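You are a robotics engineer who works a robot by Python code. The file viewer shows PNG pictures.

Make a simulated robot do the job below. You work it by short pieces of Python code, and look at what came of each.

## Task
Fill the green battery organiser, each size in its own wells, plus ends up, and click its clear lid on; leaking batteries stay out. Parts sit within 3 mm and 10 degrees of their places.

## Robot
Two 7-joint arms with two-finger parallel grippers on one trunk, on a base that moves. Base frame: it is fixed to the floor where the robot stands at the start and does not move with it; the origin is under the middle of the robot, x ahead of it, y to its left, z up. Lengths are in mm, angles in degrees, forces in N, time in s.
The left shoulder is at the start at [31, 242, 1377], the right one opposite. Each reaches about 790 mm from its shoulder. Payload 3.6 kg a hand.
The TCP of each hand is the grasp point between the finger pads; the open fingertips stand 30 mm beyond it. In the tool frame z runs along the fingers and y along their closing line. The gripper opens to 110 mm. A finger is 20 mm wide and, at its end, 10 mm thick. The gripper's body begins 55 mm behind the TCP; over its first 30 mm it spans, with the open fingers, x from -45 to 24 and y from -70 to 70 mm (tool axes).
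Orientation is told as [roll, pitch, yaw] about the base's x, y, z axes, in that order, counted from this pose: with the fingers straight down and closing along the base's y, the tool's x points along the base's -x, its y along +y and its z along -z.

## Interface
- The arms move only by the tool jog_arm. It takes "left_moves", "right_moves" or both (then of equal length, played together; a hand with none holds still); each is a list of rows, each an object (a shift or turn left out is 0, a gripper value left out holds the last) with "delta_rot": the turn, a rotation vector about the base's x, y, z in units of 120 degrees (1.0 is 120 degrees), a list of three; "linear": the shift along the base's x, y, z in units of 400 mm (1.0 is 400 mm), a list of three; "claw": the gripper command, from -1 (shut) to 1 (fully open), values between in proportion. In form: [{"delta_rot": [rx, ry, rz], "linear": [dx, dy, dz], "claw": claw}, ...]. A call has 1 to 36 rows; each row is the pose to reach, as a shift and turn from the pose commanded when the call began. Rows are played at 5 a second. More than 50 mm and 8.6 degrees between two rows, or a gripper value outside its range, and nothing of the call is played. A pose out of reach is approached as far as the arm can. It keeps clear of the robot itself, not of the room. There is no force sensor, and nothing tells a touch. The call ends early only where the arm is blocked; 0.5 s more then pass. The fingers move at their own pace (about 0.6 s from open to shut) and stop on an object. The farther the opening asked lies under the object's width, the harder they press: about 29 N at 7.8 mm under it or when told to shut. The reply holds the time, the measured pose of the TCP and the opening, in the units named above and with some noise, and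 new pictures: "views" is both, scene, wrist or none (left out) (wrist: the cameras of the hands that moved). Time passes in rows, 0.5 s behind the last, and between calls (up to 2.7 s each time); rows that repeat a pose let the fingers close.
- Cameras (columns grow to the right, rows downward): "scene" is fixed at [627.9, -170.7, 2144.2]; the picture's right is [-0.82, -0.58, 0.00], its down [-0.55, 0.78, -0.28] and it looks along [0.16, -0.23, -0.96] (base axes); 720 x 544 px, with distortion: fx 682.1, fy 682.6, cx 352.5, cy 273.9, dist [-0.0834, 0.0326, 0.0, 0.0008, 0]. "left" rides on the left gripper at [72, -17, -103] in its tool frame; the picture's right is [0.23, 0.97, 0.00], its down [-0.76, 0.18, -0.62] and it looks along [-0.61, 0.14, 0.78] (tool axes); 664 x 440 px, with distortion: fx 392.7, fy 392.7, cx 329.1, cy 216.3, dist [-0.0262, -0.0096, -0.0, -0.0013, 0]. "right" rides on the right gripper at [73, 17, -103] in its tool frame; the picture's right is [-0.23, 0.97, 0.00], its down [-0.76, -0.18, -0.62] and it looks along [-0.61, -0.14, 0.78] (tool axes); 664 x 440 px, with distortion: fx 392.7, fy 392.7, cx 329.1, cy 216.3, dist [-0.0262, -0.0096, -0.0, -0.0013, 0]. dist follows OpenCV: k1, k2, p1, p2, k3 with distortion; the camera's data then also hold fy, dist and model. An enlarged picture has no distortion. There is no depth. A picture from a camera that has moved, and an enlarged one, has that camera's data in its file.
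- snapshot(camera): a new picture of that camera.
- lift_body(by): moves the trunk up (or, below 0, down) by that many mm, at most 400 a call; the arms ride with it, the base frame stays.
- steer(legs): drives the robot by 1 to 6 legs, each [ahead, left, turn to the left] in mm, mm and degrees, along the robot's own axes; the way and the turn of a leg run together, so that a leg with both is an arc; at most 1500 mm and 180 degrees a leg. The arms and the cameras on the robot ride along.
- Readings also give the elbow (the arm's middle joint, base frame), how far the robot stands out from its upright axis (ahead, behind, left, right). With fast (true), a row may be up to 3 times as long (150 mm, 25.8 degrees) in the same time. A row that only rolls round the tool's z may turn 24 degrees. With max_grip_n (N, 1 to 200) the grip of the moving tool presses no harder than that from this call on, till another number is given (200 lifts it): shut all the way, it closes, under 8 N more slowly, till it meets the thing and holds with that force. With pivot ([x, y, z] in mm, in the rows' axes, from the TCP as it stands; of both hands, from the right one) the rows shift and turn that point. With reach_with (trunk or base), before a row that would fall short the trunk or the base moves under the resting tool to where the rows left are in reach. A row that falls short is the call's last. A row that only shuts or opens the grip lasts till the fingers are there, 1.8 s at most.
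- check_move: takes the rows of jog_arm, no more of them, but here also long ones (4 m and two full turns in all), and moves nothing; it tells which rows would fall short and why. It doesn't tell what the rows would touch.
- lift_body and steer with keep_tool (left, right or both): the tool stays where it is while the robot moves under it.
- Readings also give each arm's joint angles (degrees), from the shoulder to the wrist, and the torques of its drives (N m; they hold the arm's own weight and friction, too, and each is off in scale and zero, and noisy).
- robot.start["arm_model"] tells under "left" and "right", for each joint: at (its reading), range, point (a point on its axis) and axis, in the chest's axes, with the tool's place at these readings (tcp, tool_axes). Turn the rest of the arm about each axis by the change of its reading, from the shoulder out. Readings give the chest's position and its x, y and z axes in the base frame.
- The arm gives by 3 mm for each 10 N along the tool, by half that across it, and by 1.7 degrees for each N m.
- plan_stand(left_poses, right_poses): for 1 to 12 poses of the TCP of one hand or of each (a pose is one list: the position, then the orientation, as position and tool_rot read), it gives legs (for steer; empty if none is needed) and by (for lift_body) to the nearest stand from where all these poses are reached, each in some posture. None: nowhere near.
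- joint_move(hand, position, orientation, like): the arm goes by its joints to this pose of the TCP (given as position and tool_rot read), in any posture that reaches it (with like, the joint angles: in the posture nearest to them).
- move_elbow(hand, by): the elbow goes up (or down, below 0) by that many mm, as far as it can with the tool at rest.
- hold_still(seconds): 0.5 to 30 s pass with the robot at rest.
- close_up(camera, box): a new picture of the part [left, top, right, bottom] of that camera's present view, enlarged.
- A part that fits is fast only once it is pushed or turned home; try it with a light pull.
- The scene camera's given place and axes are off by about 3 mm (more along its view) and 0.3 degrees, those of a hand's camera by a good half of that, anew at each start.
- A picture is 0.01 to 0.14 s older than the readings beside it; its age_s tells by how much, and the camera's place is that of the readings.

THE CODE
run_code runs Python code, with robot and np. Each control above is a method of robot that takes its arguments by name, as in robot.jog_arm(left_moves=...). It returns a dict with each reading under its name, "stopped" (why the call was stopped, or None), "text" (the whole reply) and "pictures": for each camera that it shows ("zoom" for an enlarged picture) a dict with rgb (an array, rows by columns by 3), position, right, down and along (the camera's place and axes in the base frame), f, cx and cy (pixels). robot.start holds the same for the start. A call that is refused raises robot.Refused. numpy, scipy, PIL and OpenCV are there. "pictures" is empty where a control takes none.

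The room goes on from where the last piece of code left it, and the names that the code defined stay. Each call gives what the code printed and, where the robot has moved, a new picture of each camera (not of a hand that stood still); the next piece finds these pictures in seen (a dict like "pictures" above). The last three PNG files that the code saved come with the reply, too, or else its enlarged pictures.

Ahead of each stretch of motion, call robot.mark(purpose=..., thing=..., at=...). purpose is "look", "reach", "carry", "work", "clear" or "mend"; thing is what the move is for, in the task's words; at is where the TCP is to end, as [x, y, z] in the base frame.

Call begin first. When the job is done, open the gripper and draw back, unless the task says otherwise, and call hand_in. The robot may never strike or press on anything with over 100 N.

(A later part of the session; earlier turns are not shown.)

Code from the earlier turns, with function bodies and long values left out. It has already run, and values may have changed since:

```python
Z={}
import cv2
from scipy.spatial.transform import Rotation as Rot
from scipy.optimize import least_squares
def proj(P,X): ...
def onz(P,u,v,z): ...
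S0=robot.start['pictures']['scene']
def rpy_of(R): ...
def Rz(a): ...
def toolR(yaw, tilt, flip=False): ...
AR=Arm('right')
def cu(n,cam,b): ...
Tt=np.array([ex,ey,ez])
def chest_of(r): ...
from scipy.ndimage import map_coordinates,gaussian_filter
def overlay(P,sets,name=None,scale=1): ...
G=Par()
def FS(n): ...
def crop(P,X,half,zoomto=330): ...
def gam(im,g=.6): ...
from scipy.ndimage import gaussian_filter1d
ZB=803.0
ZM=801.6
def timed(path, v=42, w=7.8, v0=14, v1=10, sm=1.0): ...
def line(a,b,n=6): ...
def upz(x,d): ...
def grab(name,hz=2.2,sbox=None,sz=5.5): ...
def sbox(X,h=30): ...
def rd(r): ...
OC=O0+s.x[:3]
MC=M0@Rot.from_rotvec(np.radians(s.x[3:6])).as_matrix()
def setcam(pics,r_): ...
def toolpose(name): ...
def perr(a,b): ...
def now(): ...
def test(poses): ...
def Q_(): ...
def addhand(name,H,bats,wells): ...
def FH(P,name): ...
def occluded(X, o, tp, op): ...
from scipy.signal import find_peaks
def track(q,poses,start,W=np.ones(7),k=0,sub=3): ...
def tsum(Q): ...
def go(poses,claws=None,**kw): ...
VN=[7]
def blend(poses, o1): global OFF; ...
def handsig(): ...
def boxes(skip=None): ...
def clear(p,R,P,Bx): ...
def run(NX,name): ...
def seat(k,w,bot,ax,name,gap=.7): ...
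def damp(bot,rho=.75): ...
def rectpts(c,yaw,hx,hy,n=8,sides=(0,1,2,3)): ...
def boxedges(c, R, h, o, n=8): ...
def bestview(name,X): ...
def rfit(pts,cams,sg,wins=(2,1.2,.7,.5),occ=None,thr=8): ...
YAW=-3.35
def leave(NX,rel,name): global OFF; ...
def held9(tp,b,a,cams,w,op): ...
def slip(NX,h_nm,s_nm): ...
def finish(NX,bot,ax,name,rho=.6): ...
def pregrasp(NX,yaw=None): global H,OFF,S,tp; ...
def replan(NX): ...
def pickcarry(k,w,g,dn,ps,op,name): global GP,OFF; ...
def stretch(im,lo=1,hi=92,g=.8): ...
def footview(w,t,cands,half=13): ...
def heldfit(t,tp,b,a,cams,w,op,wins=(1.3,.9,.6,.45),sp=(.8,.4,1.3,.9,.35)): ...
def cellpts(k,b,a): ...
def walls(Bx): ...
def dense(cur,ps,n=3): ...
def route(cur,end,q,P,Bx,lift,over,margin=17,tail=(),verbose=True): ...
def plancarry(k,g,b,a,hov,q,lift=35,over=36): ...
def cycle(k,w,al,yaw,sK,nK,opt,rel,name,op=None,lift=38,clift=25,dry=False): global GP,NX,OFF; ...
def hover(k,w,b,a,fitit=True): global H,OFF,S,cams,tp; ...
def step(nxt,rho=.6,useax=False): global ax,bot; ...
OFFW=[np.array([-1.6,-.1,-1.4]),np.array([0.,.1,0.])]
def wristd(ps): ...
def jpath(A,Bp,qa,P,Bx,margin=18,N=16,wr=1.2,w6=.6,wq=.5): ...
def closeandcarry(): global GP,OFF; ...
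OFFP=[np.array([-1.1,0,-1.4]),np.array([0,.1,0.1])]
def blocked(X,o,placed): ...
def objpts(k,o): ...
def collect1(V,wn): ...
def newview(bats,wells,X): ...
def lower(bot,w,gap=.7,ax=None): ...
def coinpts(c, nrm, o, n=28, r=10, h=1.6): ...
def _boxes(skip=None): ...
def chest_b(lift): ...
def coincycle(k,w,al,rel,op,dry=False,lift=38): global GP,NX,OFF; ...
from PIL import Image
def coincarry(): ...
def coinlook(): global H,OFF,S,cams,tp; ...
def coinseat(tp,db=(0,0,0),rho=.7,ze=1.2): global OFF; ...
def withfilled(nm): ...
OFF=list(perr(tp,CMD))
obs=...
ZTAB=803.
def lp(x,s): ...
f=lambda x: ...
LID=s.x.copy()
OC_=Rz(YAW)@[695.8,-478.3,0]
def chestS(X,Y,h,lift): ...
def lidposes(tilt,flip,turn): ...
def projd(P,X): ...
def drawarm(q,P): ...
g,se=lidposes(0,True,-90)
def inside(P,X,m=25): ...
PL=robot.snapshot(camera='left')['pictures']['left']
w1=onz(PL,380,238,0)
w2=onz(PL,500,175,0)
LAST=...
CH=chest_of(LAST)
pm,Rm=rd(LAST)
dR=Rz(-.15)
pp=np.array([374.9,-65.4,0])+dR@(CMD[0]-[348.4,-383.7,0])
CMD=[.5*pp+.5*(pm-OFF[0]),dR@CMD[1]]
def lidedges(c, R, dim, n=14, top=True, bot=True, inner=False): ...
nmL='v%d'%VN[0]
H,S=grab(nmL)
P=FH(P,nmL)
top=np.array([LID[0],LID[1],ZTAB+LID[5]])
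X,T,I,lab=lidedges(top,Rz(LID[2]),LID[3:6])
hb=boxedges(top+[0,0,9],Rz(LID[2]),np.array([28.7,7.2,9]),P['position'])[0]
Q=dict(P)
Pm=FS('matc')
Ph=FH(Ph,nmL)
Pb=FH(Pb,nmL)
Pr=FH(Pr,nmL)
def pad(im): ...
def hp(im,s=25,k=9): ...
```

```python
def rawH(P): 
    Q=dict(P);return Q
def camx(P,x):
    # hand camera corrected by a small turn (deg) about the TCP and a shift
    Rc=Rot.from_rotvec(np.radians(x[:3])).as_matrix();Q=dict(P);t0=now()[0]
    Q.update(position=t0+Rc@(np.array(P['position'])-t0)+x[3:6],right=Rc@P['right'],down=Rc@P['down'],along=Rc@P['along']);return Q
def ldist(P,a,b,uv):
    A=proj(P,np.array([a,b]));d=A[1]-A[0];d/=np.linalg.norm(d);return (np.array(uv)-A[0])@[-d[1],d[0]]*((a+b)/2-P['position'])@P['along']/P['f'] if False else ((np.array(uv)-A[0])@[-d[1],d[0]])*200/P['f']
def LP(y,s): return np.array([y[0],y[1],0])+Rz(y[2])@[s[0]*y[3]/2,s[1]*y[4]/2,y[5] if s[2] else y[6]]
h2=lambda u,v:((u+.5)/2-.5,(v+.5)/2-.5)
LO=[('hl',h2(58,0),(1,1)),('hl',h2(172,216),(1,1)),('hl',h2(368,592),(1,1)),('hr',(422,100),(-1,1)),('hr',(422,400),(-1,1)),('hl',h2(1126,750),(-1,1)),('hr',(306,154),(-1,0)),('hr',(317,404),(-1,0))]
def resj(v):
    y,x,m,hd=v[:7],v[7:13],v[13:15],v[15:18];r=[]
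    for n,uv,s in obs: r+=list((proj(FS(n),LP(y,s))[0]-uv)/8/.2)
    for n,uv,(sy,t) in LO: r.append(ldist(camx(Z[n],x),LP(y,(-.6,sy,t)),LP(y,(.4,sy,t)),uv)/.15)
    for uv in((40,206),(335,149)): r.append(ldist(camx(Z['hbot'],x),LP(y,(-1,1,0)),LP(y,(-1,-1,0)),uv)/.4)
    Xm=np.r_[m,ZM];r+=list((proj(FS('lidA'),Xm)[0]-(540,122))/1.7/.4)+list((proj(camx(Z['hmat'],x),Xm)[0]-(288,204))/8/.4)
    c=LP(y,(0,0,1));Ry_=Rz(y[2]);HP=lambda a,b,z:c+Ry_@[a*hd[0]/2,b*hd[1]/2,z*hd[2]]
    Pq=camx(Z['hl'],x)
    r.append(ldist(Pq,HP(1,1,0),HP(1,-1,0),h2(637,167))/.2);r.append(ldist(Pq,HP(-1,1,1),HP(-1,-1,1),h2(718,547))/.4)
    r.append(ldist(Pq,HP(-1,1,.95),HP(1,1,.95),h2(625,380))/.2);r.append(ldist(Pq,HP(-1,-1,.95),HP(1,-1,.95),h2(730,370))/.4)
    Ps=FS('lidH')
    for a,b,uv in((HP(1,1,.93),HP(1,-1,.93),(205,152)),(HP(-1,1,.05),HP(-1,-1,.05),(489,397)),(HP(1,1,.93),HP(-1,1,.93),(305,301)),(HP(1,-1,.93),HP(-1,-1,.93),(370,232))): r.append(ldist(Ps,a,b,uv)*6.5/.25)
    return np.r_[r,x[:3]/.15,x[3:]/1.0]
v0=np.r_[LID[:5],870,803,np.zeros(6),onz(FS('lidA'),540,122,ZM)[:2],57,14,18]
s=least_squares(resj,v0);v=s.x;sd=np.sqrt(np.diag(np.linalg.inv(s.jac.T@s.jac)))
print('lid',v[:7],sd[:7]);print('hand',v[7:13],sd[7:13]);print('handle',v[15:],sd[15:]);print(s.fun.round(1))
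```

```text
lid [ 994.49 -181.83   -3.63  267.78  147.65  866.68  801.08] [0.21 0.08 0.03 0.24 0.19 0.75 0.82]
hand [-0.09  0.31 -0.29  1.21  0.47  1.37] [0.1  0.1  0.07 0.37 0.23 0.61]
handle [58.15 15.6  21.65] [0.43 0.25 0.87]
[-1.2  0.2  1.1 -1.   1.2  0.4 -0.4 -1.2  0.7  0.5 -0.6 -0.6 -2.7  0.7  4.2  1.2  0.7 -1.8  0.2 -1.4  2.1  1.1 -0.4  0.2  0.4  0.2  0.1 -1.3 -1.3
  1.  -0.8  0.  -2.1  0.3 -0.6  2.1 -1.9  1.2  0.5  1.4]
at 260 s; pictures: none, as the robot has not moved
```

```python
def edgeprof(P,a,b,d,R_=5,n=40):
    # picture profile across the edge a-b, averaged along it; d is the unit direction across
    s=np.arange(-R_,R_,.05);t=np.linspace(0,1,n)[:,None,None];X=a+(b-a)*t+s[None,:,None]*d;uv=proj(P,X.reshape(-1,3));h,w=P['rgb'].shape[:2]
    if uv.min()<1 or uv[:,0].max()>w-2 or uv[:,1].max()>h-2: return s,None
    im=P['rgb'].astype(float);return s,np.stack([map_coordinates(im[...,c],[uv[:,1],uv[:,0]],order=1).reshape(n,-1).mean(0) for c in range(3)],1)
def peaks(s,pf,thr=3):
    gq=gaussian_filter1d(pf,2,axis=0,order=1)*20;m=np.linalg.norm(gq,axis=1)/1.73;k,_=find_peaks(m,height=thr)
    return [(round(float(s[i]),2),int(np.sign(gq[i].sum())*m[i])) for i in k]
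y=v[:7];x=v[7:13];Hh=[camx(FH(P,nmL),x) for P in H]+[camx(Z[n],x) for n in('hr','hbot')];Ry_=Rz(y[2])
for sy in(1,-1):
  for t in(1,0):
    for s0 in(.45,.25,.05,-.15,-.35,-.55):
        a,b=LP(y,(s0,sy,t)),LP(y,(s0-.1,sy,t));best=max(Hh,key=lambda P:min(inside(P,a),inside(P,b),30)+P['f']/300)
        s_,pf=edgeprof(best,a,b,Ry_[:,1]*sy,6)
        if pf is not None and not occluded(np.array([a,b]),best['position'],now(),34).any(): print(sy,t,s0,peaks(s_,pf,2))
```

```text
1 1 0.45 [(-2.85, 7), (-2.25, 39), (-0.95, -13), (-0.65, 15), (-0.3, -57), (0.05, 22), (0.4, -160), (0.8, 7), (1.05, -3)]
1 1 0.25 [(-2.65, 12), (-2.05, -7), (-0.6, 6), (-0.2, -7), (0.1, 11), (0.6, -27), (1.0, 28)]
1 1 0.05 [(-2.4, 12), (-1.85, -8), (-0.4, 6), (-0.0, -7), (0.3, 10), (0.75, -29), (1.2, 28), (2.65, -2), (3.45, -2)]
1 1 -0.15 [(-2.2, 12), (-1.7, -12), (-0.1, 13), (0.35, -15), (1.0, -27)]
1 0 0.25 [(-2.55, -3), (-0.45, 3), (-0.0, -3)]
1 0 0.05 [(-2.45, -6), (-0.25, 4), (0.2, -6)]
1 0 -0.15 [(-2.25, -7), (-0.1, 4), (0.4, -6)]
-1 1 0.25 [(-3.0, 3), (-2.45, 64), (-2.05, -13), (-1.75, 12), (-1.1, -29), (-0.75, 32), (-0.15, -181), (0.25, 31)]
-1 1 0.05 [(-3.2, -2), (-2.9, 22), (-2.5, -10), (-0.95, 8), (-0.65, -9), (-0.05, -24), (0.2, 48)]
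-1 1 -0.15 [(-3.45, -2), (-3.0, 15), (-2.6, -7), (-1.55, -2), (-1.2, 8), (-0.7, -15), (-0.35, -10), (0.15, 29), (0.5, -2)]
-1 1 -0.35 [(-3.5, -4), (-3.0, 14), (-2.65, -8), (-1.2, 4), (-0.6, -16), (0.1, 26), (0.45, -4)]
-1 1 -0.55 [(-3.35, -6), (-3.0, 21), (-2.65, -12), (-1.2, 4), (-0.7, -17), (-0.3, -7), (0.05, 38), (0.35, -4)]
-1 0 0.05 [(-3.3, 5), (-2.75, 13), (-2.1, 5), (-1.6, 5), (-1.1, 5), (-0.45, 10), (-0.15, -2), (0.45, 3)]
-1 0 -0.15 [(-2.8, 5), (-2.5, -3), (-0.8, -2), (-0.5, 6), (-0.2, -5)]
-1 0 -0.35 [(-2.9, 2), (-0.7, 2), (-0.3, -4)]
-1 0 -0.55 [(-3.0, 3), (-0.4, -3)]
at 260 s; pictures: none, as the robot has not moved
```

```python
Hraw=[FH(P,nmL) for P in H]+[Z['hr'],Z['hbot']]
meas_=[(1,1,.45,.4),(1,1,.25,.78),(1,1,.05,.95),(1,1,-.15,1.1),(1,0,.25,-.05),(1,0,.05,.2),(1,0,-.15,.4),(-1,1,.25,0),(-1,1,.05,.1),(-1,1,-.15,.1),(-1,1,-.35,.08),(-1,1,-.55,.05),(-1,0,-.15,-.2),(-1,0,-.35,-.3),(-1,0,-.55,-.4)]
LO=[]
for i,(sy,t,s0,o_) in enumerate(meas_):
    a,b=LP(y,(s0,sy,t)),LP(y,(s0-.1,sy,t));j=max(range(len(Hh)),key=lambda j:min(inside(Hh[j],a),inside(Hh[j],b),30)+Hh[j]['f']/300)
    Z['e%d'%i]=Hraw[j];LO.append(('e%d'%i,proj(Hh[j],(a+b)/2+Ry_[:,1]*sy*o_)[0],(sy,t)))
s=least_squares(resj,v);v=s.x;sd=np.sqrt(np.diag(np.linalg.inv(s.jac.T@s.jac)))
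print('lid',v[:7],sd[:7]);print('hand',v[7:13],sd[7:13]);print('handle',v[15:],sd[15:]);print(s.fun.round(1))
t0=toolpose(nmL);Rc=Rot.from_rotvec(np.radians(v[7:10])).as_matrix();tpL=(now()[0]+Rc@(t0[0]-now()[0])+v[10:13],Rc@t0[1]);print(t0[0],tpL[0],rpy_of(tpL[1]),perr(tpL,CMD))
```

```text
lid [ 994.16 -181.82   -3.64  267.36  147.58  868.07  801.2 ] [0.21 0.08 0.03 0.23 0.19 0.72 0.8 ]
hand [-0.08 -0.13 -0.12 -0.01  0.23  1.48] [0.07 0.11 0.07 0.37 0.18 0.59]
handle [58.36 15.43 20.38] [0.41 0.25 0.82]
[-0.9 -0.   0.9 -1.   0.8 -0.1 -0.1 -0.7 -0.2  0.3 -0.3 -0.4  0.8 -0.5 -0.4 -0.2  0.5 -0.  -0.2 -1.   0.   0.2  0.1  0.1  0.4  0.1 -0.2  1.3 -0.1
 -0.6 -0.5  0.2  0.7  0.4 -1.  -0.2  2.  -1.4 -0.2 -1.7 -0.1 -0.5 -0.8 -0.8 -0.   0.2  1.5]
[ 999.07 -184.19  949.52] [ 999.07 -183.96  951.  ] [  0.32   0.   176.26] (array([-1.77,  0.31, -0.7 ]), array([-0.32,  0.12,  0.15]))
at 260 s; pictures: none, as the robot has not moved
```

```python
LIDV=v.copy();LDIM=np.array([v[3],v[4],v[5]-v[6]]);OFF=[.7*perr(tpL,CMD)[0]+.3*OFFP[0],.7*perr(tpL,CMD)[1]+.3*OFFP[1]];print(OFFP,OFF)
top=np.array([v[0],v[1],v[5]]);g=(top+[0,0,32.],toolR(v[2],0,True))
ZF=ZB;seatp=(OC_+[0,0,ZF+LDIM[2]+32],toolR(YAW-90,0,True));hovL=upz(seatp,20)
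def lidcarry(g,hov):
    zt=seatp[0][2]+80;path=[g,upz(g,10),upz(g,25)]
    a0=g[0]+[0,0,40];b0=np.r_[hov[0][:2],zt];rv=Rot.from_matrix(hov[1]@g[1].T).as_rotvec()
    for t in np.linspace(0,1,41):
        p=a0+(b0-a0)*t;p[2]=a0[2]+(zt+3-a0[2])*(1-(1-min(1,t/.4))**2)-3*t;f=np.clip((t-.04)/.9,0,1)
        path.append((p,Rot.from_rotvec(rv*f).as_matrix()@g[1]))
    p1=timed(path,v=40,w=7.5,v0=10,v1=8,sm=.7)
    p2=[(np.r_[hov[0][:2],z],hov[1]) for z in np.interp([.08,.3,.58,.82,.96,1],[0,1],[zt,hov[0][2]])]
    return p1+p2
ps=lidcarry(g,hovL)
dn=timed(line(now(),upz(g,24),3)+line(upz(g,24),g,3)[1:],v=22,v0=10,v1=5,sm=.5)
print(np.round([x[0] for x in dn],1))
Qt=track(Q_(),dn+ps+[upz(seatp,-12)],now(),k=.006);print(Qt[::2].round(),tsum(Qt))
def lidcorners(x,z=-LDIM[2]): return np.array([x[0]+x[1]@[a*LDIM[0]/2,b*LDIM[1]/2,32-z] for a in(1,-1) for b in(1,-1)])@Tt.T
for x in ps: c=lidcorners(x);print((Tt@x[0]).round(),'rim z %.0f ex %.0f..%.0f ey %.0f..%.0f'%(c[0,2],c[:,0].min(),c[:,0].max(),c[:,1].min(),c[:,1].max()))
print(test(dn+ps+[upz(seatp,-12)]))
```

```text
[array([-1.1,  0. , -1.4]), array([0. , 0.1, 0.1])] [array([-1.57,  0.22, -0.91]), array([-0.22,  0.11,  0.13])]
[[ 996.1 -182.7  934.3]
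 [ 994.3 -181.9  923.1]
 [ 994.2 -181.8  912.3]
 [ 994.2 -181.8  904.6]
 [ 994.2 -181.8  900.1]]
[[  12.   53.  -21.   73.   83.  -89. -107.]
 [  13.   51.  -22.   69.   80.  -86. -110.]
 [  14.   49.  -22.   67.   79.  -84. -112.]
 [  12.   54.  -21.   74.   83.  -88. -107.]
 [  -5.   66.  -15.   90.   88.  -83.  -94.]
 [ -45.   81.    6.  103.   89.  -62.  -78.]
 [ -64.   65.   30.  111.   84.  -71.  -68.]
 [ -72.   52.   37.  116.   80.  -72.  -62.]
 [ -77.   40.   41.  117.   79.  -69.  -59.]
 [ -82.   30.   43.  116.   79.  -65.  -58.]
 [ -84.   23.   44.  113.   81.  -62.  -60.]
 [ -85.   20.   45.  111.   83.  -60.  -66.]
 [ -82.   21.   43.  108.   81.  -59.  -66.]
 [ -77.   21.   39.  103.   79.  -57.  -68.]
 [ -76.   21.   38.  101.   78.  -57.  -69.]] tracked end [-70.  21.  35.  95.  76. -55. -71.] min margin [-19.  43. 102.  27.  75.  75.  60.] q6max -55
[1004. -119.  912.] rim z 813 ex 870..1137 ey -193..-45
[1003. -120.  933.] rim z 834 ex 869..1136 ey -194..-46
[ 989. -136.  950.] rim z 851 ex 854..1124 ey -212..-60
[ 968. -161.  963.] rim z 864 ex 825..1110 ey -252..-70
[ 946. -186.  973.] rim z 874 ex 798..1094 ey -292..-81
[ 924. -212.  980.] rim z 881 ex 772..1076 ey -330..-93
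[ 902. -237.  984.] rim z 885 ex 750..1055 ey -367..-108
[ 880. -263.  986.] rim z 887 ex 729..1032 ey -401..-124
[ 859. -288.  985.] rim z 887 ex 711..1007 ey -433..-142
[ 837. -313.  985.] rim z 886 ex 695..979 ey -463..-163
[ 815. -339.  985.] rim z 886 ex 681..949 ey -491..-186
[ 793. -364.  985.] rim z 886 ex 669..917 ey -516..-212
[ 772. -389.  985.] rim z 886 ex 660..884 ey -539..-239
[ 750. -414.  984.] rim z 885 ex 652..849 ey -560..-269
[ 731. -437.  984.] rim z 885 ex 646..816 ey -576..-297
[ 716. -455.  984.] rim z 885 ex 640..791 ey -589..-320
[ 704. -468.  984.] rim z 885 ex 630..779 ey -602..-334
[ 698. -475.  984.] rim z 885 ex 624..772 ey -609..-341
[ 698. -475.  979.] rim z 880 ex 624..772 ey -609..-341
[ 698. -475.  966.] rim z 867 ex 624..772 ey -609..-341
[ 698. -475.  949.] rim z 850 ex 624..772 ey -609..-341
[ 698. -475.  935.] rim z 836 ex 624..772 ey -609..-341
[ 698. -475.  926.] rim z 827 ex 624..772 ey -609..-341
[ 698. -475.  924.] rim z 825 ex 624..772 ey -609..-341
every row is in reach
at 260 s; pictures: scene
```

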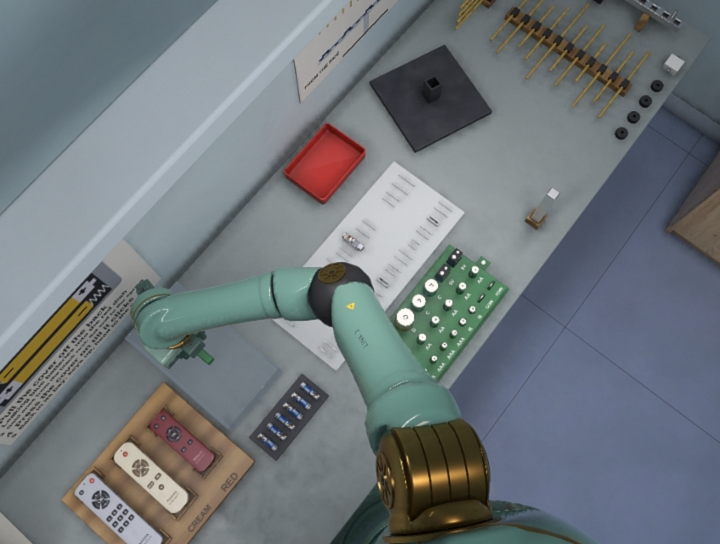

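```python
def lidcarry(g,hov,via=None,f0=.04,f1=.94,zt_=80):
    zt=seatp[0][2]+zt_;path=[g,upz(g,10),upz(g,25)]
    a0=g[0]+[0,0,40];b0=np.r_[hov[0][:2],zt];rv=Rot.from_matrix(hov[1]@g[1].T).as_rotvec();m=(a0+b0)/2 if via is None else Tt.T@np.r_[via,zt]
    for t in np.linspace(0,1,41):
        p=a0*(1-t)**2+2*t*(1-t)*m+t*t*b0;p[2]=a0[2]+(zt+3-a0[2])*(1-(1-min(1,t/.4))**2)-3*t;f=np.clip((t-f0)/(f1-f0),0,1)
        path.append((p,Rot.from_rotvec(rv*f).as_matrix()@g[1]))
    p1=timed(path,v=40,w=7.5,v0=10,v1=8,sm=.7)
    p2=[(np.r_[hov[0][:2],z],hov[1]) for z in np.interp([.08,.3,.58,.82,.96,1],[0,1],[zt,hov[0][2]])]
    return p1+p2
q0=track(Q_(),dn,now(),k=.006)[-1]
for via in(None,(920,-380),(980,-450),(980,-560),(780,-200)):
  for f0,f1 in((.04,.94),(.04,.6),(.4,.96)):
    ps=lidcarry(g,hovL,via,f0,f1);Qt=track(q0,ps+[seatp],g,k=.006);print(via,f0,f1,len(ps),tsum(Qt),np.abs(np.diff(Qt,axis=0)).max().round())
o=AR.ik(CH[1].T@(g[0]-CH[0]),CH[1].T@g[1],36);Q,El=o[:2];
for q,e in zip(Q,El):
    if q[5]<0:
        Qt=track(q,lidcarry(g,hovL,(920,-380))+[seatp],g,k=.006);print(q.round(),(CH[0]+CH[1]@e).round(),tsum(Qt))
print(LAST['right_elbow'])
```

```text
None 0.04 0.94 24 tracked end [-72.  21.  36.  97.  76. -55. -70.] min margin [-19.  43. 102.  27.  75.  76.  62.] q6max -55 25.0
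None 0.04 0.6 27 tracked end [-73.  22.  35.  97.  76. -54. -70.] min margin [-20.  44. 103.  27.  75.  75.  62.] q6max -54 17.0
None 0.4 0.96 28 tracked end [-71.  20.  37.  97.  76. -57. -71.] min margin [-18.  42. 101.  27.  75.  76.  62.] q6max -57 34.0
(920, -380) 0.04 0.94 24 tracked end [-71.  20.  37.  97.  76. -58. -71.] min margin [-18.  42. 101.  33.  70.  76.  62.] q6max -58 27.0
(920, -380) 0.04 0.6 28 tracked end [-71.  20.  37.  97.  76. -57. -71.] min margin [-18.  42. 101.  33.  71.  76.  62.] q6max -57 16.0
(920, -380) 0.4 0.96 28 tracked end [-70.  19.  38.  97.  76. -59. -71.] min margin [-17.  41. 100.  33.  70.  76.  58.] q6max -59 30.0
(980, -450) 0.04 0.94 24 tracked end [-71.  20.  37.  97.  76. -57. -71.] min margin [-18.  42. 100.  33.  66.  76.  62.] q6max -57 22.0
(980, -450) 0.04 0.6 28 tracked end [-71.  20.  38.  97.  76. -58. -71.] min margin [-18.  42. 100.  33.  67.  76.  62.] q6max -58 15.0
(980, -450) 0.4 0.96 29 tracked end [-71.  19.  38.  97.  76. -58. -71.] min margin [-17.  41. 100.  33.  67.  76.  47.] q6max -58 20.0
(980, -560) 0.04 0.94 25 tracked end [-72.  21.  37.  97.  76. -56. -70.] min margin [-19.  43.  99.  33.  65.  76.  62.] q6max -56 19.0
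(980, -560) 0.04 0.6 28 tracked end [-72.  20.  37.  97.  76. -57. -71.] min margin [-18.  42.  99.  33.  65.  76.  62.] q6max -57 18.0
(980, -560) 0.4 0.96 30 tracked end [-72.  20.  37.  97.  76. -57. -71.] min margin [-18.  42.  98.  33.  65.  76.  37.] q6max -57 20.0
(780, -200) 0.04 0.94 24 tracked end [-75.  26.  32.  97.  77. -50. -68.] min margin [-23.  47. 105.  18.  78.  76.  62.] q6max -50 25.0
(780, -200) 0.04 0.6 28 tracked end [-77.  28.  30.  97.  77. -46. -67.] min margin [-26.  50. 106.  18.  78.  75.  62.] q6max -46 16.0
(780, -200) 0.4 0.96 28 tracked end [-73.  22.  35.  97.  76. -54. -70.] min margin [-20.  44. 103.  18.  78.  76.  62.] q6max -54 22.0
[  41.   -0.   78.   67.  -11.  -95. -169.] [ 727.  -98. 1165.] tracked end [  26.   19.  142.   97.    4. -106. -156.] min margin [ 92.  20.   5.  33. 154.  44.   0.] q6max -98
[ 62.   1. 112.  67. -48. -72. 168.] [ 777.  -60. 1238.] tracked end [ 43.  47. 163.  97. -29. -78. 167.] min margin [ 99.  23. -16.  33. 116.  76.   2.] q6max -74
[ 66.   4. 120.  67. -57. -66. 164.] [ 791.  -61. 1258.] tracked end [ 46.  54. 168.  97. -36. -70. 158.] min margin [ 93.  25. -21.  33. 107.  85.   9.] q6max -67
[ 71.   7. 128.  67. -66. -59. 160.] [ 806.  -66. 1277.] tracked end [ 49.  62. 174.  97. -43. -60. 149.] min margin [ 87.  28. -27.  33.  98.  94.  13.] q6max -60
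[ 75.  10. 136.  67. -76. -52. 158.] [ 819.  -76. 1295.] tracked end [ 49.  74. 185.  97. -52. -47. 137.] min margin [ 81.  32. -38.  33.  88. 102.  15.] q6max -47
[ 78.  14. 144.  67. -87. -45. 157.] [ 832.  -88. 1311.] tracked end [ 97.  97. 157.  97. -60. -22. 111.] min margin [ 73.  36. -10.  33.  77. 110.  17.] q6max -22
[  79.   54. -146.   67.  129.  -33. -126.] [ 866. -264. 1336.] tracked end [ 161.   93. -273.   97.  105.   30.  -75.] min margin [   2.   54. -133.   33.   36.  127.   48.] q6max 35
[  73.   58. -132.   67.  119.  -39. -120.] [ 860. -284. 1325.] tracked end [  97.  142. -157.   97.   75.  -33.  -62.] min margin [ 73.   2. -10.  33.  47. 111.  55.] q6max -33
[  64.   61. -116.   67.  111.  -45. -116.] [ 851. -302. 1311.] tracked end [  91.  129. -166.   97.   69.  -18.  -50.] min margin [ 79.  15. -19.  33.  55. 113.  58.] q6max -18
[  54.   63.  -98.   67.  104.  -52. -113.] [ 841. -317. 1295.] tracked end [  89.  124. -169.   97.   59.  -12.  -38.] min margin [ 81.  21. -22.  33.  61. 107.  61.] q6max -10
[  42.   63.  -80.   67.   98.  -59. -111.] [ 829. -329. 1277.] tracked end [  88.  122. -171.   97.   52.  -10.  -30.] min margin [ 82.  22. -24.  33.  66. 101.  62.] q6max -8
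[  32.   61.  -62.   67.   93.  -66. -111.] [ 816. -336. 1258.] tracked end [  88.  121. -172.   97.   48.   -9.  -26.] min margin [ 75.  23. -25.  33.  66.  95.  63.] q6max -6
[  23.   58.  -46.   67.   88.  -72. -111.] [ 802. -340. 1238.] tracked end [  88.  120. -172.   97.   46.   -9.  -23.] min margin [ 58.  24. -25.  33.  65.  89.  63.] q6max -5
[  17.   54.  -33.   67.   83.  -79. -111.] [ 787. -339. 1218.] tracked end [-29.  87. -83.  97. 105.  29. -75.] min margin [33. 38. 60. 33. 59. 82. 63.] q6max 38
[  13.   49.  -21.   67.   78.  -85. -112.] [ 773. -334. 1199.] tracked end [-70.  19.  38.  97.  76. -59. -71.] min margin [-17.  41. 100.  33.  71.  75.  62.] q6max -59
[  11.   44.  -11.   67.   73.  -90. -114.] [ 759. -325. 1181.] tracked end [-62.  10.  48.  97.  74. -72. -75.] min margin [-6. 33. 93. 33. 76. 68. 60.] q6max -72
[  10.   39.   -2.   67.   68.  -95. -116.] [ 746. -312. 1165.] tracked end [-53.   4.  57.  97.  72. -83. -79.] min margin [ 3. 26. 85. 33. 79. 59. 58.] q6max -83
[  11.   33.    6.   67.   62. -100. -119.] [ 735. -295. 1151.] tracked end [-44.  -1.  67.  97.  70. -93. -83.] min margin [14. 21. 77. 33. 82. 47. 55.] q6max -93
[  12.   28.   14.   67.   56. -103. -122.] [ 725. -276. 1139.] tracked end [ -34.   -5.   78.   97.   65. -103.  -89.] min margin [26. 18. 66. 33. 83. 35. 52.] q6max -103
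[  14.   23.   22.   67.   50. -106. -126.] [ 717. -255. 1131.] tracked end [ -21.   -6.   92.   97.   59. -112.  -97.] min margin [44. 17. 51. 33. 88. 22. 47.] q6max -110
[  16.   18.   29.   67.   42. -108. -131.] [ 711. -231. 1126.] tracked end [  -9.   -4.  104.   97.   51. -117. -106.] min margin [ 57.  19.  35.  33. 100.  16.  42.] q6max -111
[  19.   14.   37.   67.   35. -108. -137.] [ 708. -207. 1124.] tracked end [  -1.   -2.  112.   97.   43. -119. -114.] min margin [ 65.  21.  26.  33. 114.  18.  36.] q6max -112
[  23.   10.   45.   67.   26. -108. -143.] [ 707. -183. 1126.] tracked end [   6.    2.  120.   97.   36. -119. -122.] min margin [ 72.  25.  21.  33. 125.  22.  30.] q6max -111
[  27.    6.   53.   67.   17. -106. -149.] [ 709. -159. 1131.] tracked end [  12.    6.  126.   97.   28. -117. -131.] min margin [ 78.  25.  17.  33. 135.  26.  23.] q6max -109
[  31.    4.   61.   67.    8. -103. -156.] [ 713. -136. 1139.] tracked end [  17.   10.  132.   97.   20. -115. -139.] min margin [ 83.  23.  14.  33. 144.  32.  15.] q6max -106
[  36.    1.   69.   67.   -1. -100. -162.] [ 719. -116. 1151.] tracked end [  22.   14.  137.   97.   12. -111. -148.] min margin [ 88.  21.  10.  33. 152.  37.   8.] q6max -102
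[782.8, -357.1, 1223.6]
at 260 s; pictures: none, as the robot has not moved
```

```python
robot.mark(purpose='reach',thing='clear lid',at=g[0].tolist())
r=robot.move_elbow(hand='right',by=-48);LAST=r;print(r['stopped'],r['clock'],r['right_joint angles'],r['right_position'],r['right_tool_rot'],r['right_elbow'],r['chest position'])
CH=chest_of(r)
if np.linalg.norm(rd(r)[0]-now()[0])<3.5:
    go(dn)
    ps=lidcarry(g,hovL,(900,-350));Qt=track(Q_(),ps+[seatp,upz(seatp,-12)],g,k=.006);print(tsum(Qt),np.abs(np.diff(Qt,axis=0)).max().round());print(test(ps+[upz(seatp,-12)]))
```

```text
None 261.4 [8.6, 42.4, 0.4, 75.6, 75.3, -105.4, -108.7] [999.5, -183.9, 949.6] [0.2, -0.2, 176.4] [753.9, -329.5, 1179.6] [379.2, -59.8, 1402.3]
5 rows t 262.8 stop None err [-2.04  0.13 -1.29] [-0.51  0.23  0.17] open 34.1 q [  10.   39.   -3.   67.   68.  -95. -116.] chest z 1402.3
tracked end [-53.   5.  55.  95.  71. -80. -80.] min margin [ 2. 27. 86. 32. 80. 60. 58.] q6max -80 10.0
every row is in reach
at 263 s; pictures: scene, right
```

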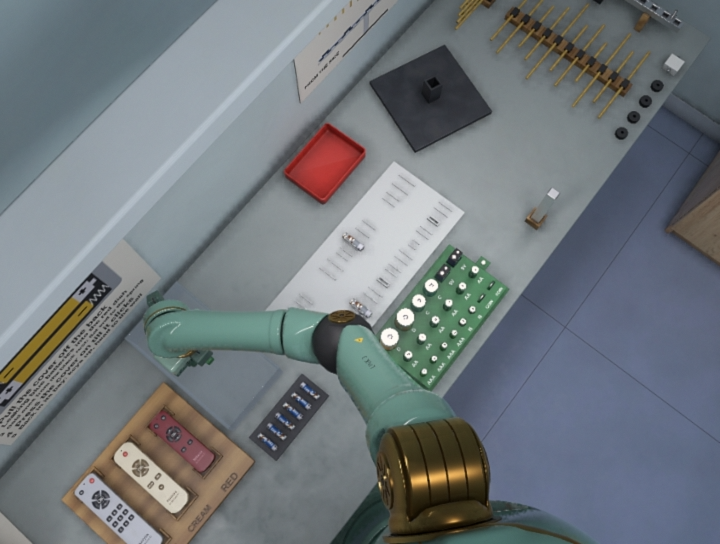

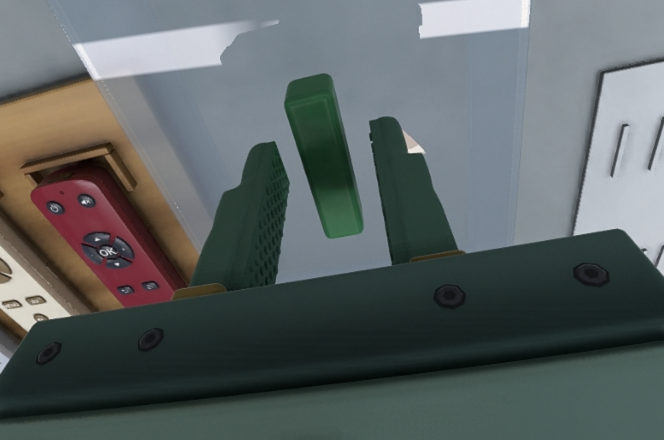

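```python
def tcam(P):
    m=G['mount'];Mc=MC@Rot.from_rotvec(np.radians(m[:3])).as_matrix();Q=dict(P);Q.pop('_f',None)
    Q.update(position=OC+MC@m[3:],right=Mc[:,0],down=Mc[:,1],along=Mc[:,2]);return Q
RL0=np.diag([1.,-1,-1]);HD=np.array([58.3,15.4,20.4])
def lidT(x): return np.array([0,0,32.])+x[:3],Rot.from_rotvec(np.radians(x[3:6])).as_matrix()@RL0
def showT(P,x,name,op):
    Pt=tcam(P);c,R=lidT(x);X,T,I,lab=lidedges(c,R,LDIM,n=24);hb=boxedges(c+R[:,2]*HD[2]/2,R,HD/2,Pt['position'])[0]
    Q=dict(Pt);Q['rgb']=stretch(P['rgb'],15,92,1);t=np.char.startswith(lab,'top')
    return overlay(Q,[(proj(Pt,X[t]),(255,0,0)),(proj(Pt,X[~t]),(255,255,0)),(proj(Pt,hb),(255,0,255))],name,2)
def profT(Hs,x,op,segs=(.38,.25,.1,-.05,-.2,-.35),ts=(1,0)):
    c,R=lidT(x);out=[]
    for sy in(1,-1):
      for t in ts:
        for s0 in segs:
            a,b=[c+R@[s*LDIM[0]/2,sy*LDIM[1]/2,(t-1)*LDIM[2]] for s in(s0,s0-.08)];best=max(Hs,key=lambda P:min(inside(P,a),inside(P,b),45)+P['f']/300)
            s_,pf=edgeprof(best,a,b,R[:,1]*sy,4.5)
            if pf is not None and not occluded(np.array([a,b]),best['position'],(np.zeros(3),np.eye(3)),op).any(): print(sy,t,s0,peaks(s_,pf,3 if t else 2))
VN[0]+=1;nmG='v%d'%VN[0];H,S=grab(nmG);P=cu('t','right',[70,0,560,320]);showT(P,np.zeros(6),'a.png',34)
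profT([tcam(P) for P in H],np.zeros(6),34)
```

```text
1 1 0.38 [(-4.2, 8), (-3.6, 29), (-2.15, -5), (-1.95, 6), (-1.65, -48), (-0.6, -116)]
1 1 0.25 [(-4.25, 12), (-3.55, -12), (-2.0, 11), (-1.65, -10), (-1.4, 10), (-0.55, -24), (-0.25, 26)]
1 1 0.1 [(-4.25, 10), (-3.55, -12), (-2.05, 10), (-1.65, -10), (-1.45, -9), (-0.55, -26), (-0.25, 21), (3.1, -4), (3.65, -5), (4.2, -5)]
1 1 -0.05 [(-4.05, 24), (-3.65, -31), (-2.05, 15), (-1.5, -17), (-0.45, -29)]
1 1 -0.2 [(-4.1, 15), (-3.6, -13), (-2.1, 12), (-1.5, -11), (-0.55, -21)]
1 0 0.38 [(-0.65, 6), (-0.25, -2)]
1 0 0.25 [(-2.6, -2), (-0.7, 3), (-0.25, -3)]
1 0 0.1 [(-2.85, -5), (-0.7, 6), (-0.2, -6)]
1 0 -0.05 [(-2.95, -6), (-0.75, 6), (-0.25, -7)]
1 0 -0.2 [(-2.9, -5), (-0.75, 5), (-0.3, -7)]
-1 1 0.25 [(-2.85, 13), (-2.35, 23), (-0.8, 5), (-0.5, -38), (-0.25, 5), (0.1, -99), (0.5, 37)]
-1 1 0.1 [(-2.8, 18), (-2.4, -10), (-0.85, 7), (-0.55, -11), (-0.2, 7), (0.15, -29), (0.5, 38)]
-1 1 -0.05 [(-2.85, 16), (-2.4, -9), (-0.9, 7), (-0.55, -10), (-0.25, 8), (0.1, -27), (0.5, 39)]
-1 1 -0.2 [(-2.8, 17), (-2.4, -10), (-0.95, 7), (-0.55, -10), (-0.25, 6), (0.1, -26), (0.5, 36)]
-1 1 -0.35 [(-2.8, 17), (-2.4, -10), (-0.95, 6), (-0.55, -9), (-0.25, 6), (0.1, -22), (0.45, 35)]
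-1 0 0.1 [(-2.5, 6), (-2.2, -2), (-1.95, 2), (-0.45, -3), (-0.15, 11), (0.15, -3), (0.75, 2)]
-1 0 -0.05 [(-2.55, 4), (-2.2, -3), (-1.9, 2), (-0.35, 5), (0.1, -5), (0.9, 2)]
-1 0 -0.2 [(-2.4, -2), (-0.2, 2), (0.1, -5)]
-1 0 -0.35 [(-2.75, 2), (-2.4, -3), (-0.35, 2), (-0.0, -5)]
at 263 s; pictures: a.png
```

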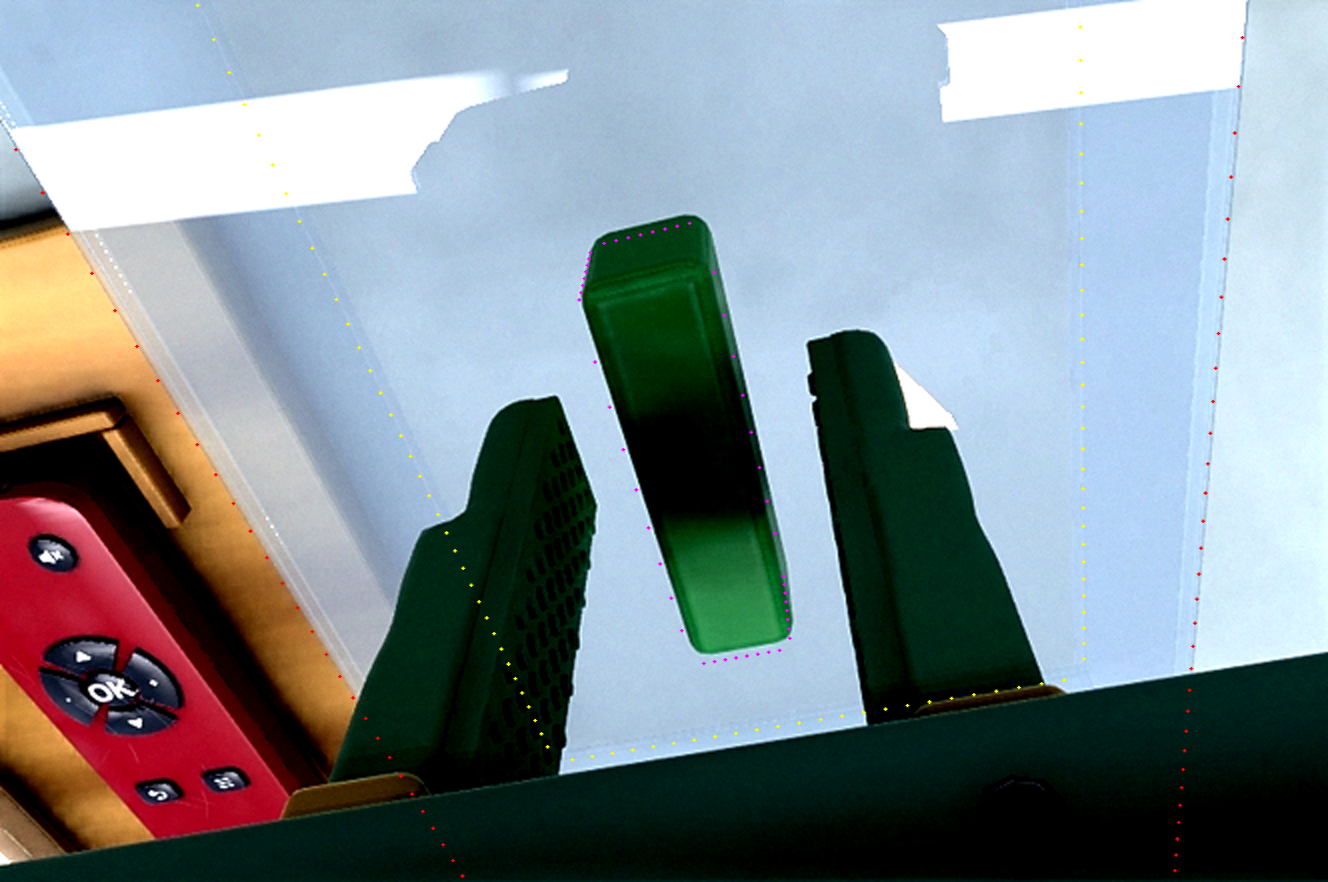

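```python
r=go([g],[0])
if 12<r['right_opening']<17:
    VN[0]+=1;nmC='v%d'%VN[0];grab(nmC)
    hi=upz(seatp,76);zt_=79
    ps=lidcarry(g,hovL,(900,-350),zt_=zt_)[:-6]+[hi]
    msg=test(ps+[seatp]);print(msg)
    if msg.startswith('every'):
        robot.mark(purpose='carry',thing='clear lid onto the organiser',at=hi[0].tolist())
        go(blend(ps,OFFW));CH=chest_of(LAST)
        VN[0]+=1;nmH='v%d'%VN[0];H,S=grab(nmH,sbox=sbox(OC_+[0,0,860],90),sz=5.5)
        Image.fromarray(gam(cu('t','scene',sbox(OC_+[0,0,860],95))['rgb'],.8)).save('a.png')
```

```text
1 rows t 263.9 stop None err [-2.54 -0.07 -0.89] [-0.51  0.23  0.17] open 15.3 q [  10.   39.   -3.   67.   68.  -95. -116.] chest z 1402.3
every row is in reach
19 rows t 268.2 stop None err [-0.06  1.44 -1.12] [0.11 0.19 0.15] open 15.3 q [ -52.   -1.   70.  110.   82. -105.  -72.] chest z 1402.0
at 268 s; pictures: scene, right, a.png
```

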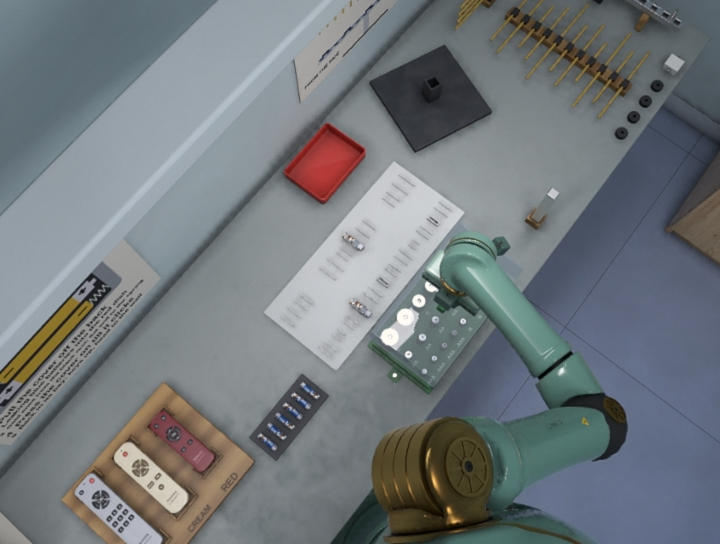

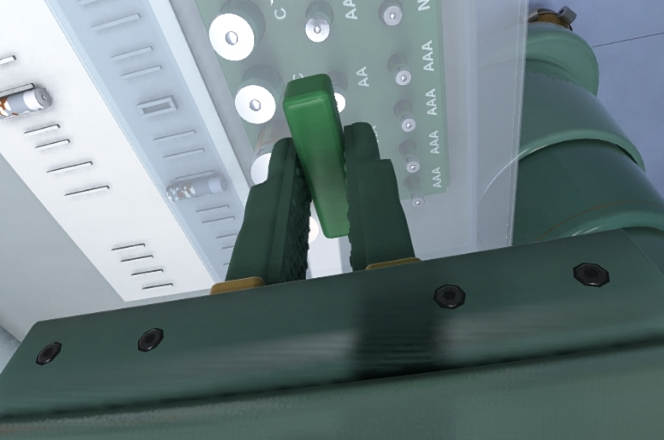

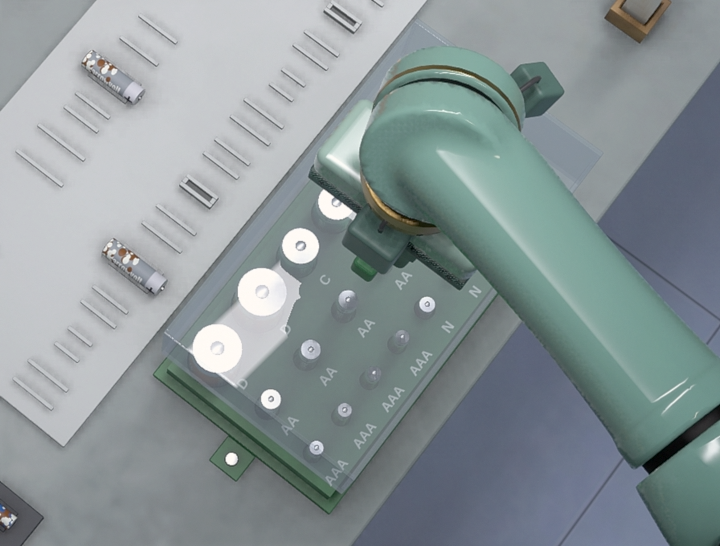

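```python
def lidW(tp,x=np.zeros(6)):
    c,R=lidT(x);return tp[0]+tp[1]@c,tp[1]@R
def cornerviews(tag,c,R,half=16):
    ims=[];out={}
    for sx in(1,-1):
        for sy in(1,-1):
            X=c+R@[sx*LDIM[0]/2,sy*LDIM[1]/2,-LDIM[2]/2];P=FS(cu('%s%d%d'%(tag,sx,sy),'scene',sbox(X,10)));out[sx,sy]=P
            Q=crop(P,X,half+8,700);Q['rgb']=stretch(Q['rgb'],2,97,.9);Xe,T,I,lab=lidedges(c,R,LDIM,n=40);t=np.char.startswith(lab,'top')
            ims.append(overlay(Q,[(proj(Q,Xe[t]),(255,0,0)),(proj(Q,Xe[~t]),(255,255,0))]))
    Image.fromarray(np.vstack([np.hstack(ims[:2]),np.hstack(ims[2:])])).save('a.png');return out
c,R=lidW(now(),np.r_[.7,-.1,0,0,0,0]);CV=cornerviews('hi',c,R);print(R[:,0],R[:,1])
P=cu('t','right',[70,0,560,320]);showT(P,np.r_[.7,-.1,0,0,0,0],'b.png',15);profT([tcam(P) for P in H],np.zeros(6),15)
```

```text
[-0.06 -1.    0.  ] [ 1.   -0.06 -0.  ]
1 1 0.38 [(-3.8, 21), (-3.2, 8), (-1.35, -20), (-1.0, 53), (-0.2, -43), (0.15, 119), (0.55, -4)]
1 1 0.25 [(-3.85, 20), (-3.25, 7), (-1.4, -18), (-1.05, 49), (-0.25, -40), (0.1, 102), (0.5, -4)]
1 1 0.1 [(-3.9, 18), (-3.55, 12), (-1.45, -17), (-1.1, 48), (-0.3, -40), (0.1, 99), (0.5, -6)]
1 1 -0.05 [(-4.35, -7), (-3.5, 31), (-3.1, -6), (-2.45, -7), (-1.5, -17), (-1.1, 46), (-0.35, -38), (0.05, 94), (0.5, -5)]
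1 1 -0.2 [(-3.9, 19), (-1.55, -15), (-1.15, 45), (-0.35, -36), (0.05, 89), (0.5, -6)]
1 1 -0.35 [(-3.95, 18), (-3.15, -8), (-1.55, -13), (-1.15, 41), (-0.4, -32), (0.05, 80), (0.5, -5)]
1 0 0.38 [(-3.0, 4), (-2.55, -59), (-2.1, 5), (0.15, -9)]
1 0 0.25 [(-3.05, 3), (-2.55, -57), (-2.1, 4), (0.1, -9)]
1 0 0.1 [(-3.05, 4), (-2.55, -53), (-2.1, 4), (0.15, -9), (2.95, -2), (3.7, -2)]
1 0 -0.05 [(-3.1, 4), (-2.6, -53), (-2.1, 4), (0.05, -10), (3.3, -2), (3.7, -2), (4.3, -3)]
1 0 -0.2 [(-3.15, 2), (-2.65, -43), (-2.1, 3), (-1.45, -2), (-0.95, -3), (0.05, -13), (3.3, -3)]
1 0 -0.35 [(-3.2, 3), (-2.65, -46), (-2.1, 4), (0.1, -10), (0.7, -2)]
-1 1 0.25 [(-3.45, 18), (-3.0, -34), (-1.45, 31), (-0.85, -43), (-0.2, -61), (0.6, -3), (1.45, -3)]
-1 1 0.1 [(-3.45, 18), (-3.0, -33), (-1.45, 32), (-0.85, -45), (-0.2, -67)]
-1 1 -0.05 [(-3.4, 19), (-3.05, -35), (-1.5, 34), (-0.9, -45), (-0.25, -61), (1.1, 4), (1.3, 4)]
-1 1 -0.2 [(-3.4, 16), (-3.05, -35), (-1.5, 35), (-0.95, -54), (-0.2, -93)]
-1 1 -0.35 [(-3.8, -5), (-3.4, 21), (-3.05, -40), (-1.5, 34), (-0.95, -51), (-0.25, -93), (0.2, 3)]
-1 0 0.1 [(-3.15, -2), (-2.85, 6), (-0.4, -7), (1.95, -3), (3.05, -15)]
-1 0 -0.05 [(-2.95, 8), (-0.5, -8), (2.05, -3), (3.0, -13)]
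-1 0 -0.2 [(-3.0, 9), (-0.4, -9), (0.1, 2), (1.9, -5), (2.9, -13)]
-1 0 -0.35 [(-3.0, 9), (-0.55, -8), (2.05, -3), (2.8, -15)]
at 268 s; pictures: a.png, b.png
```

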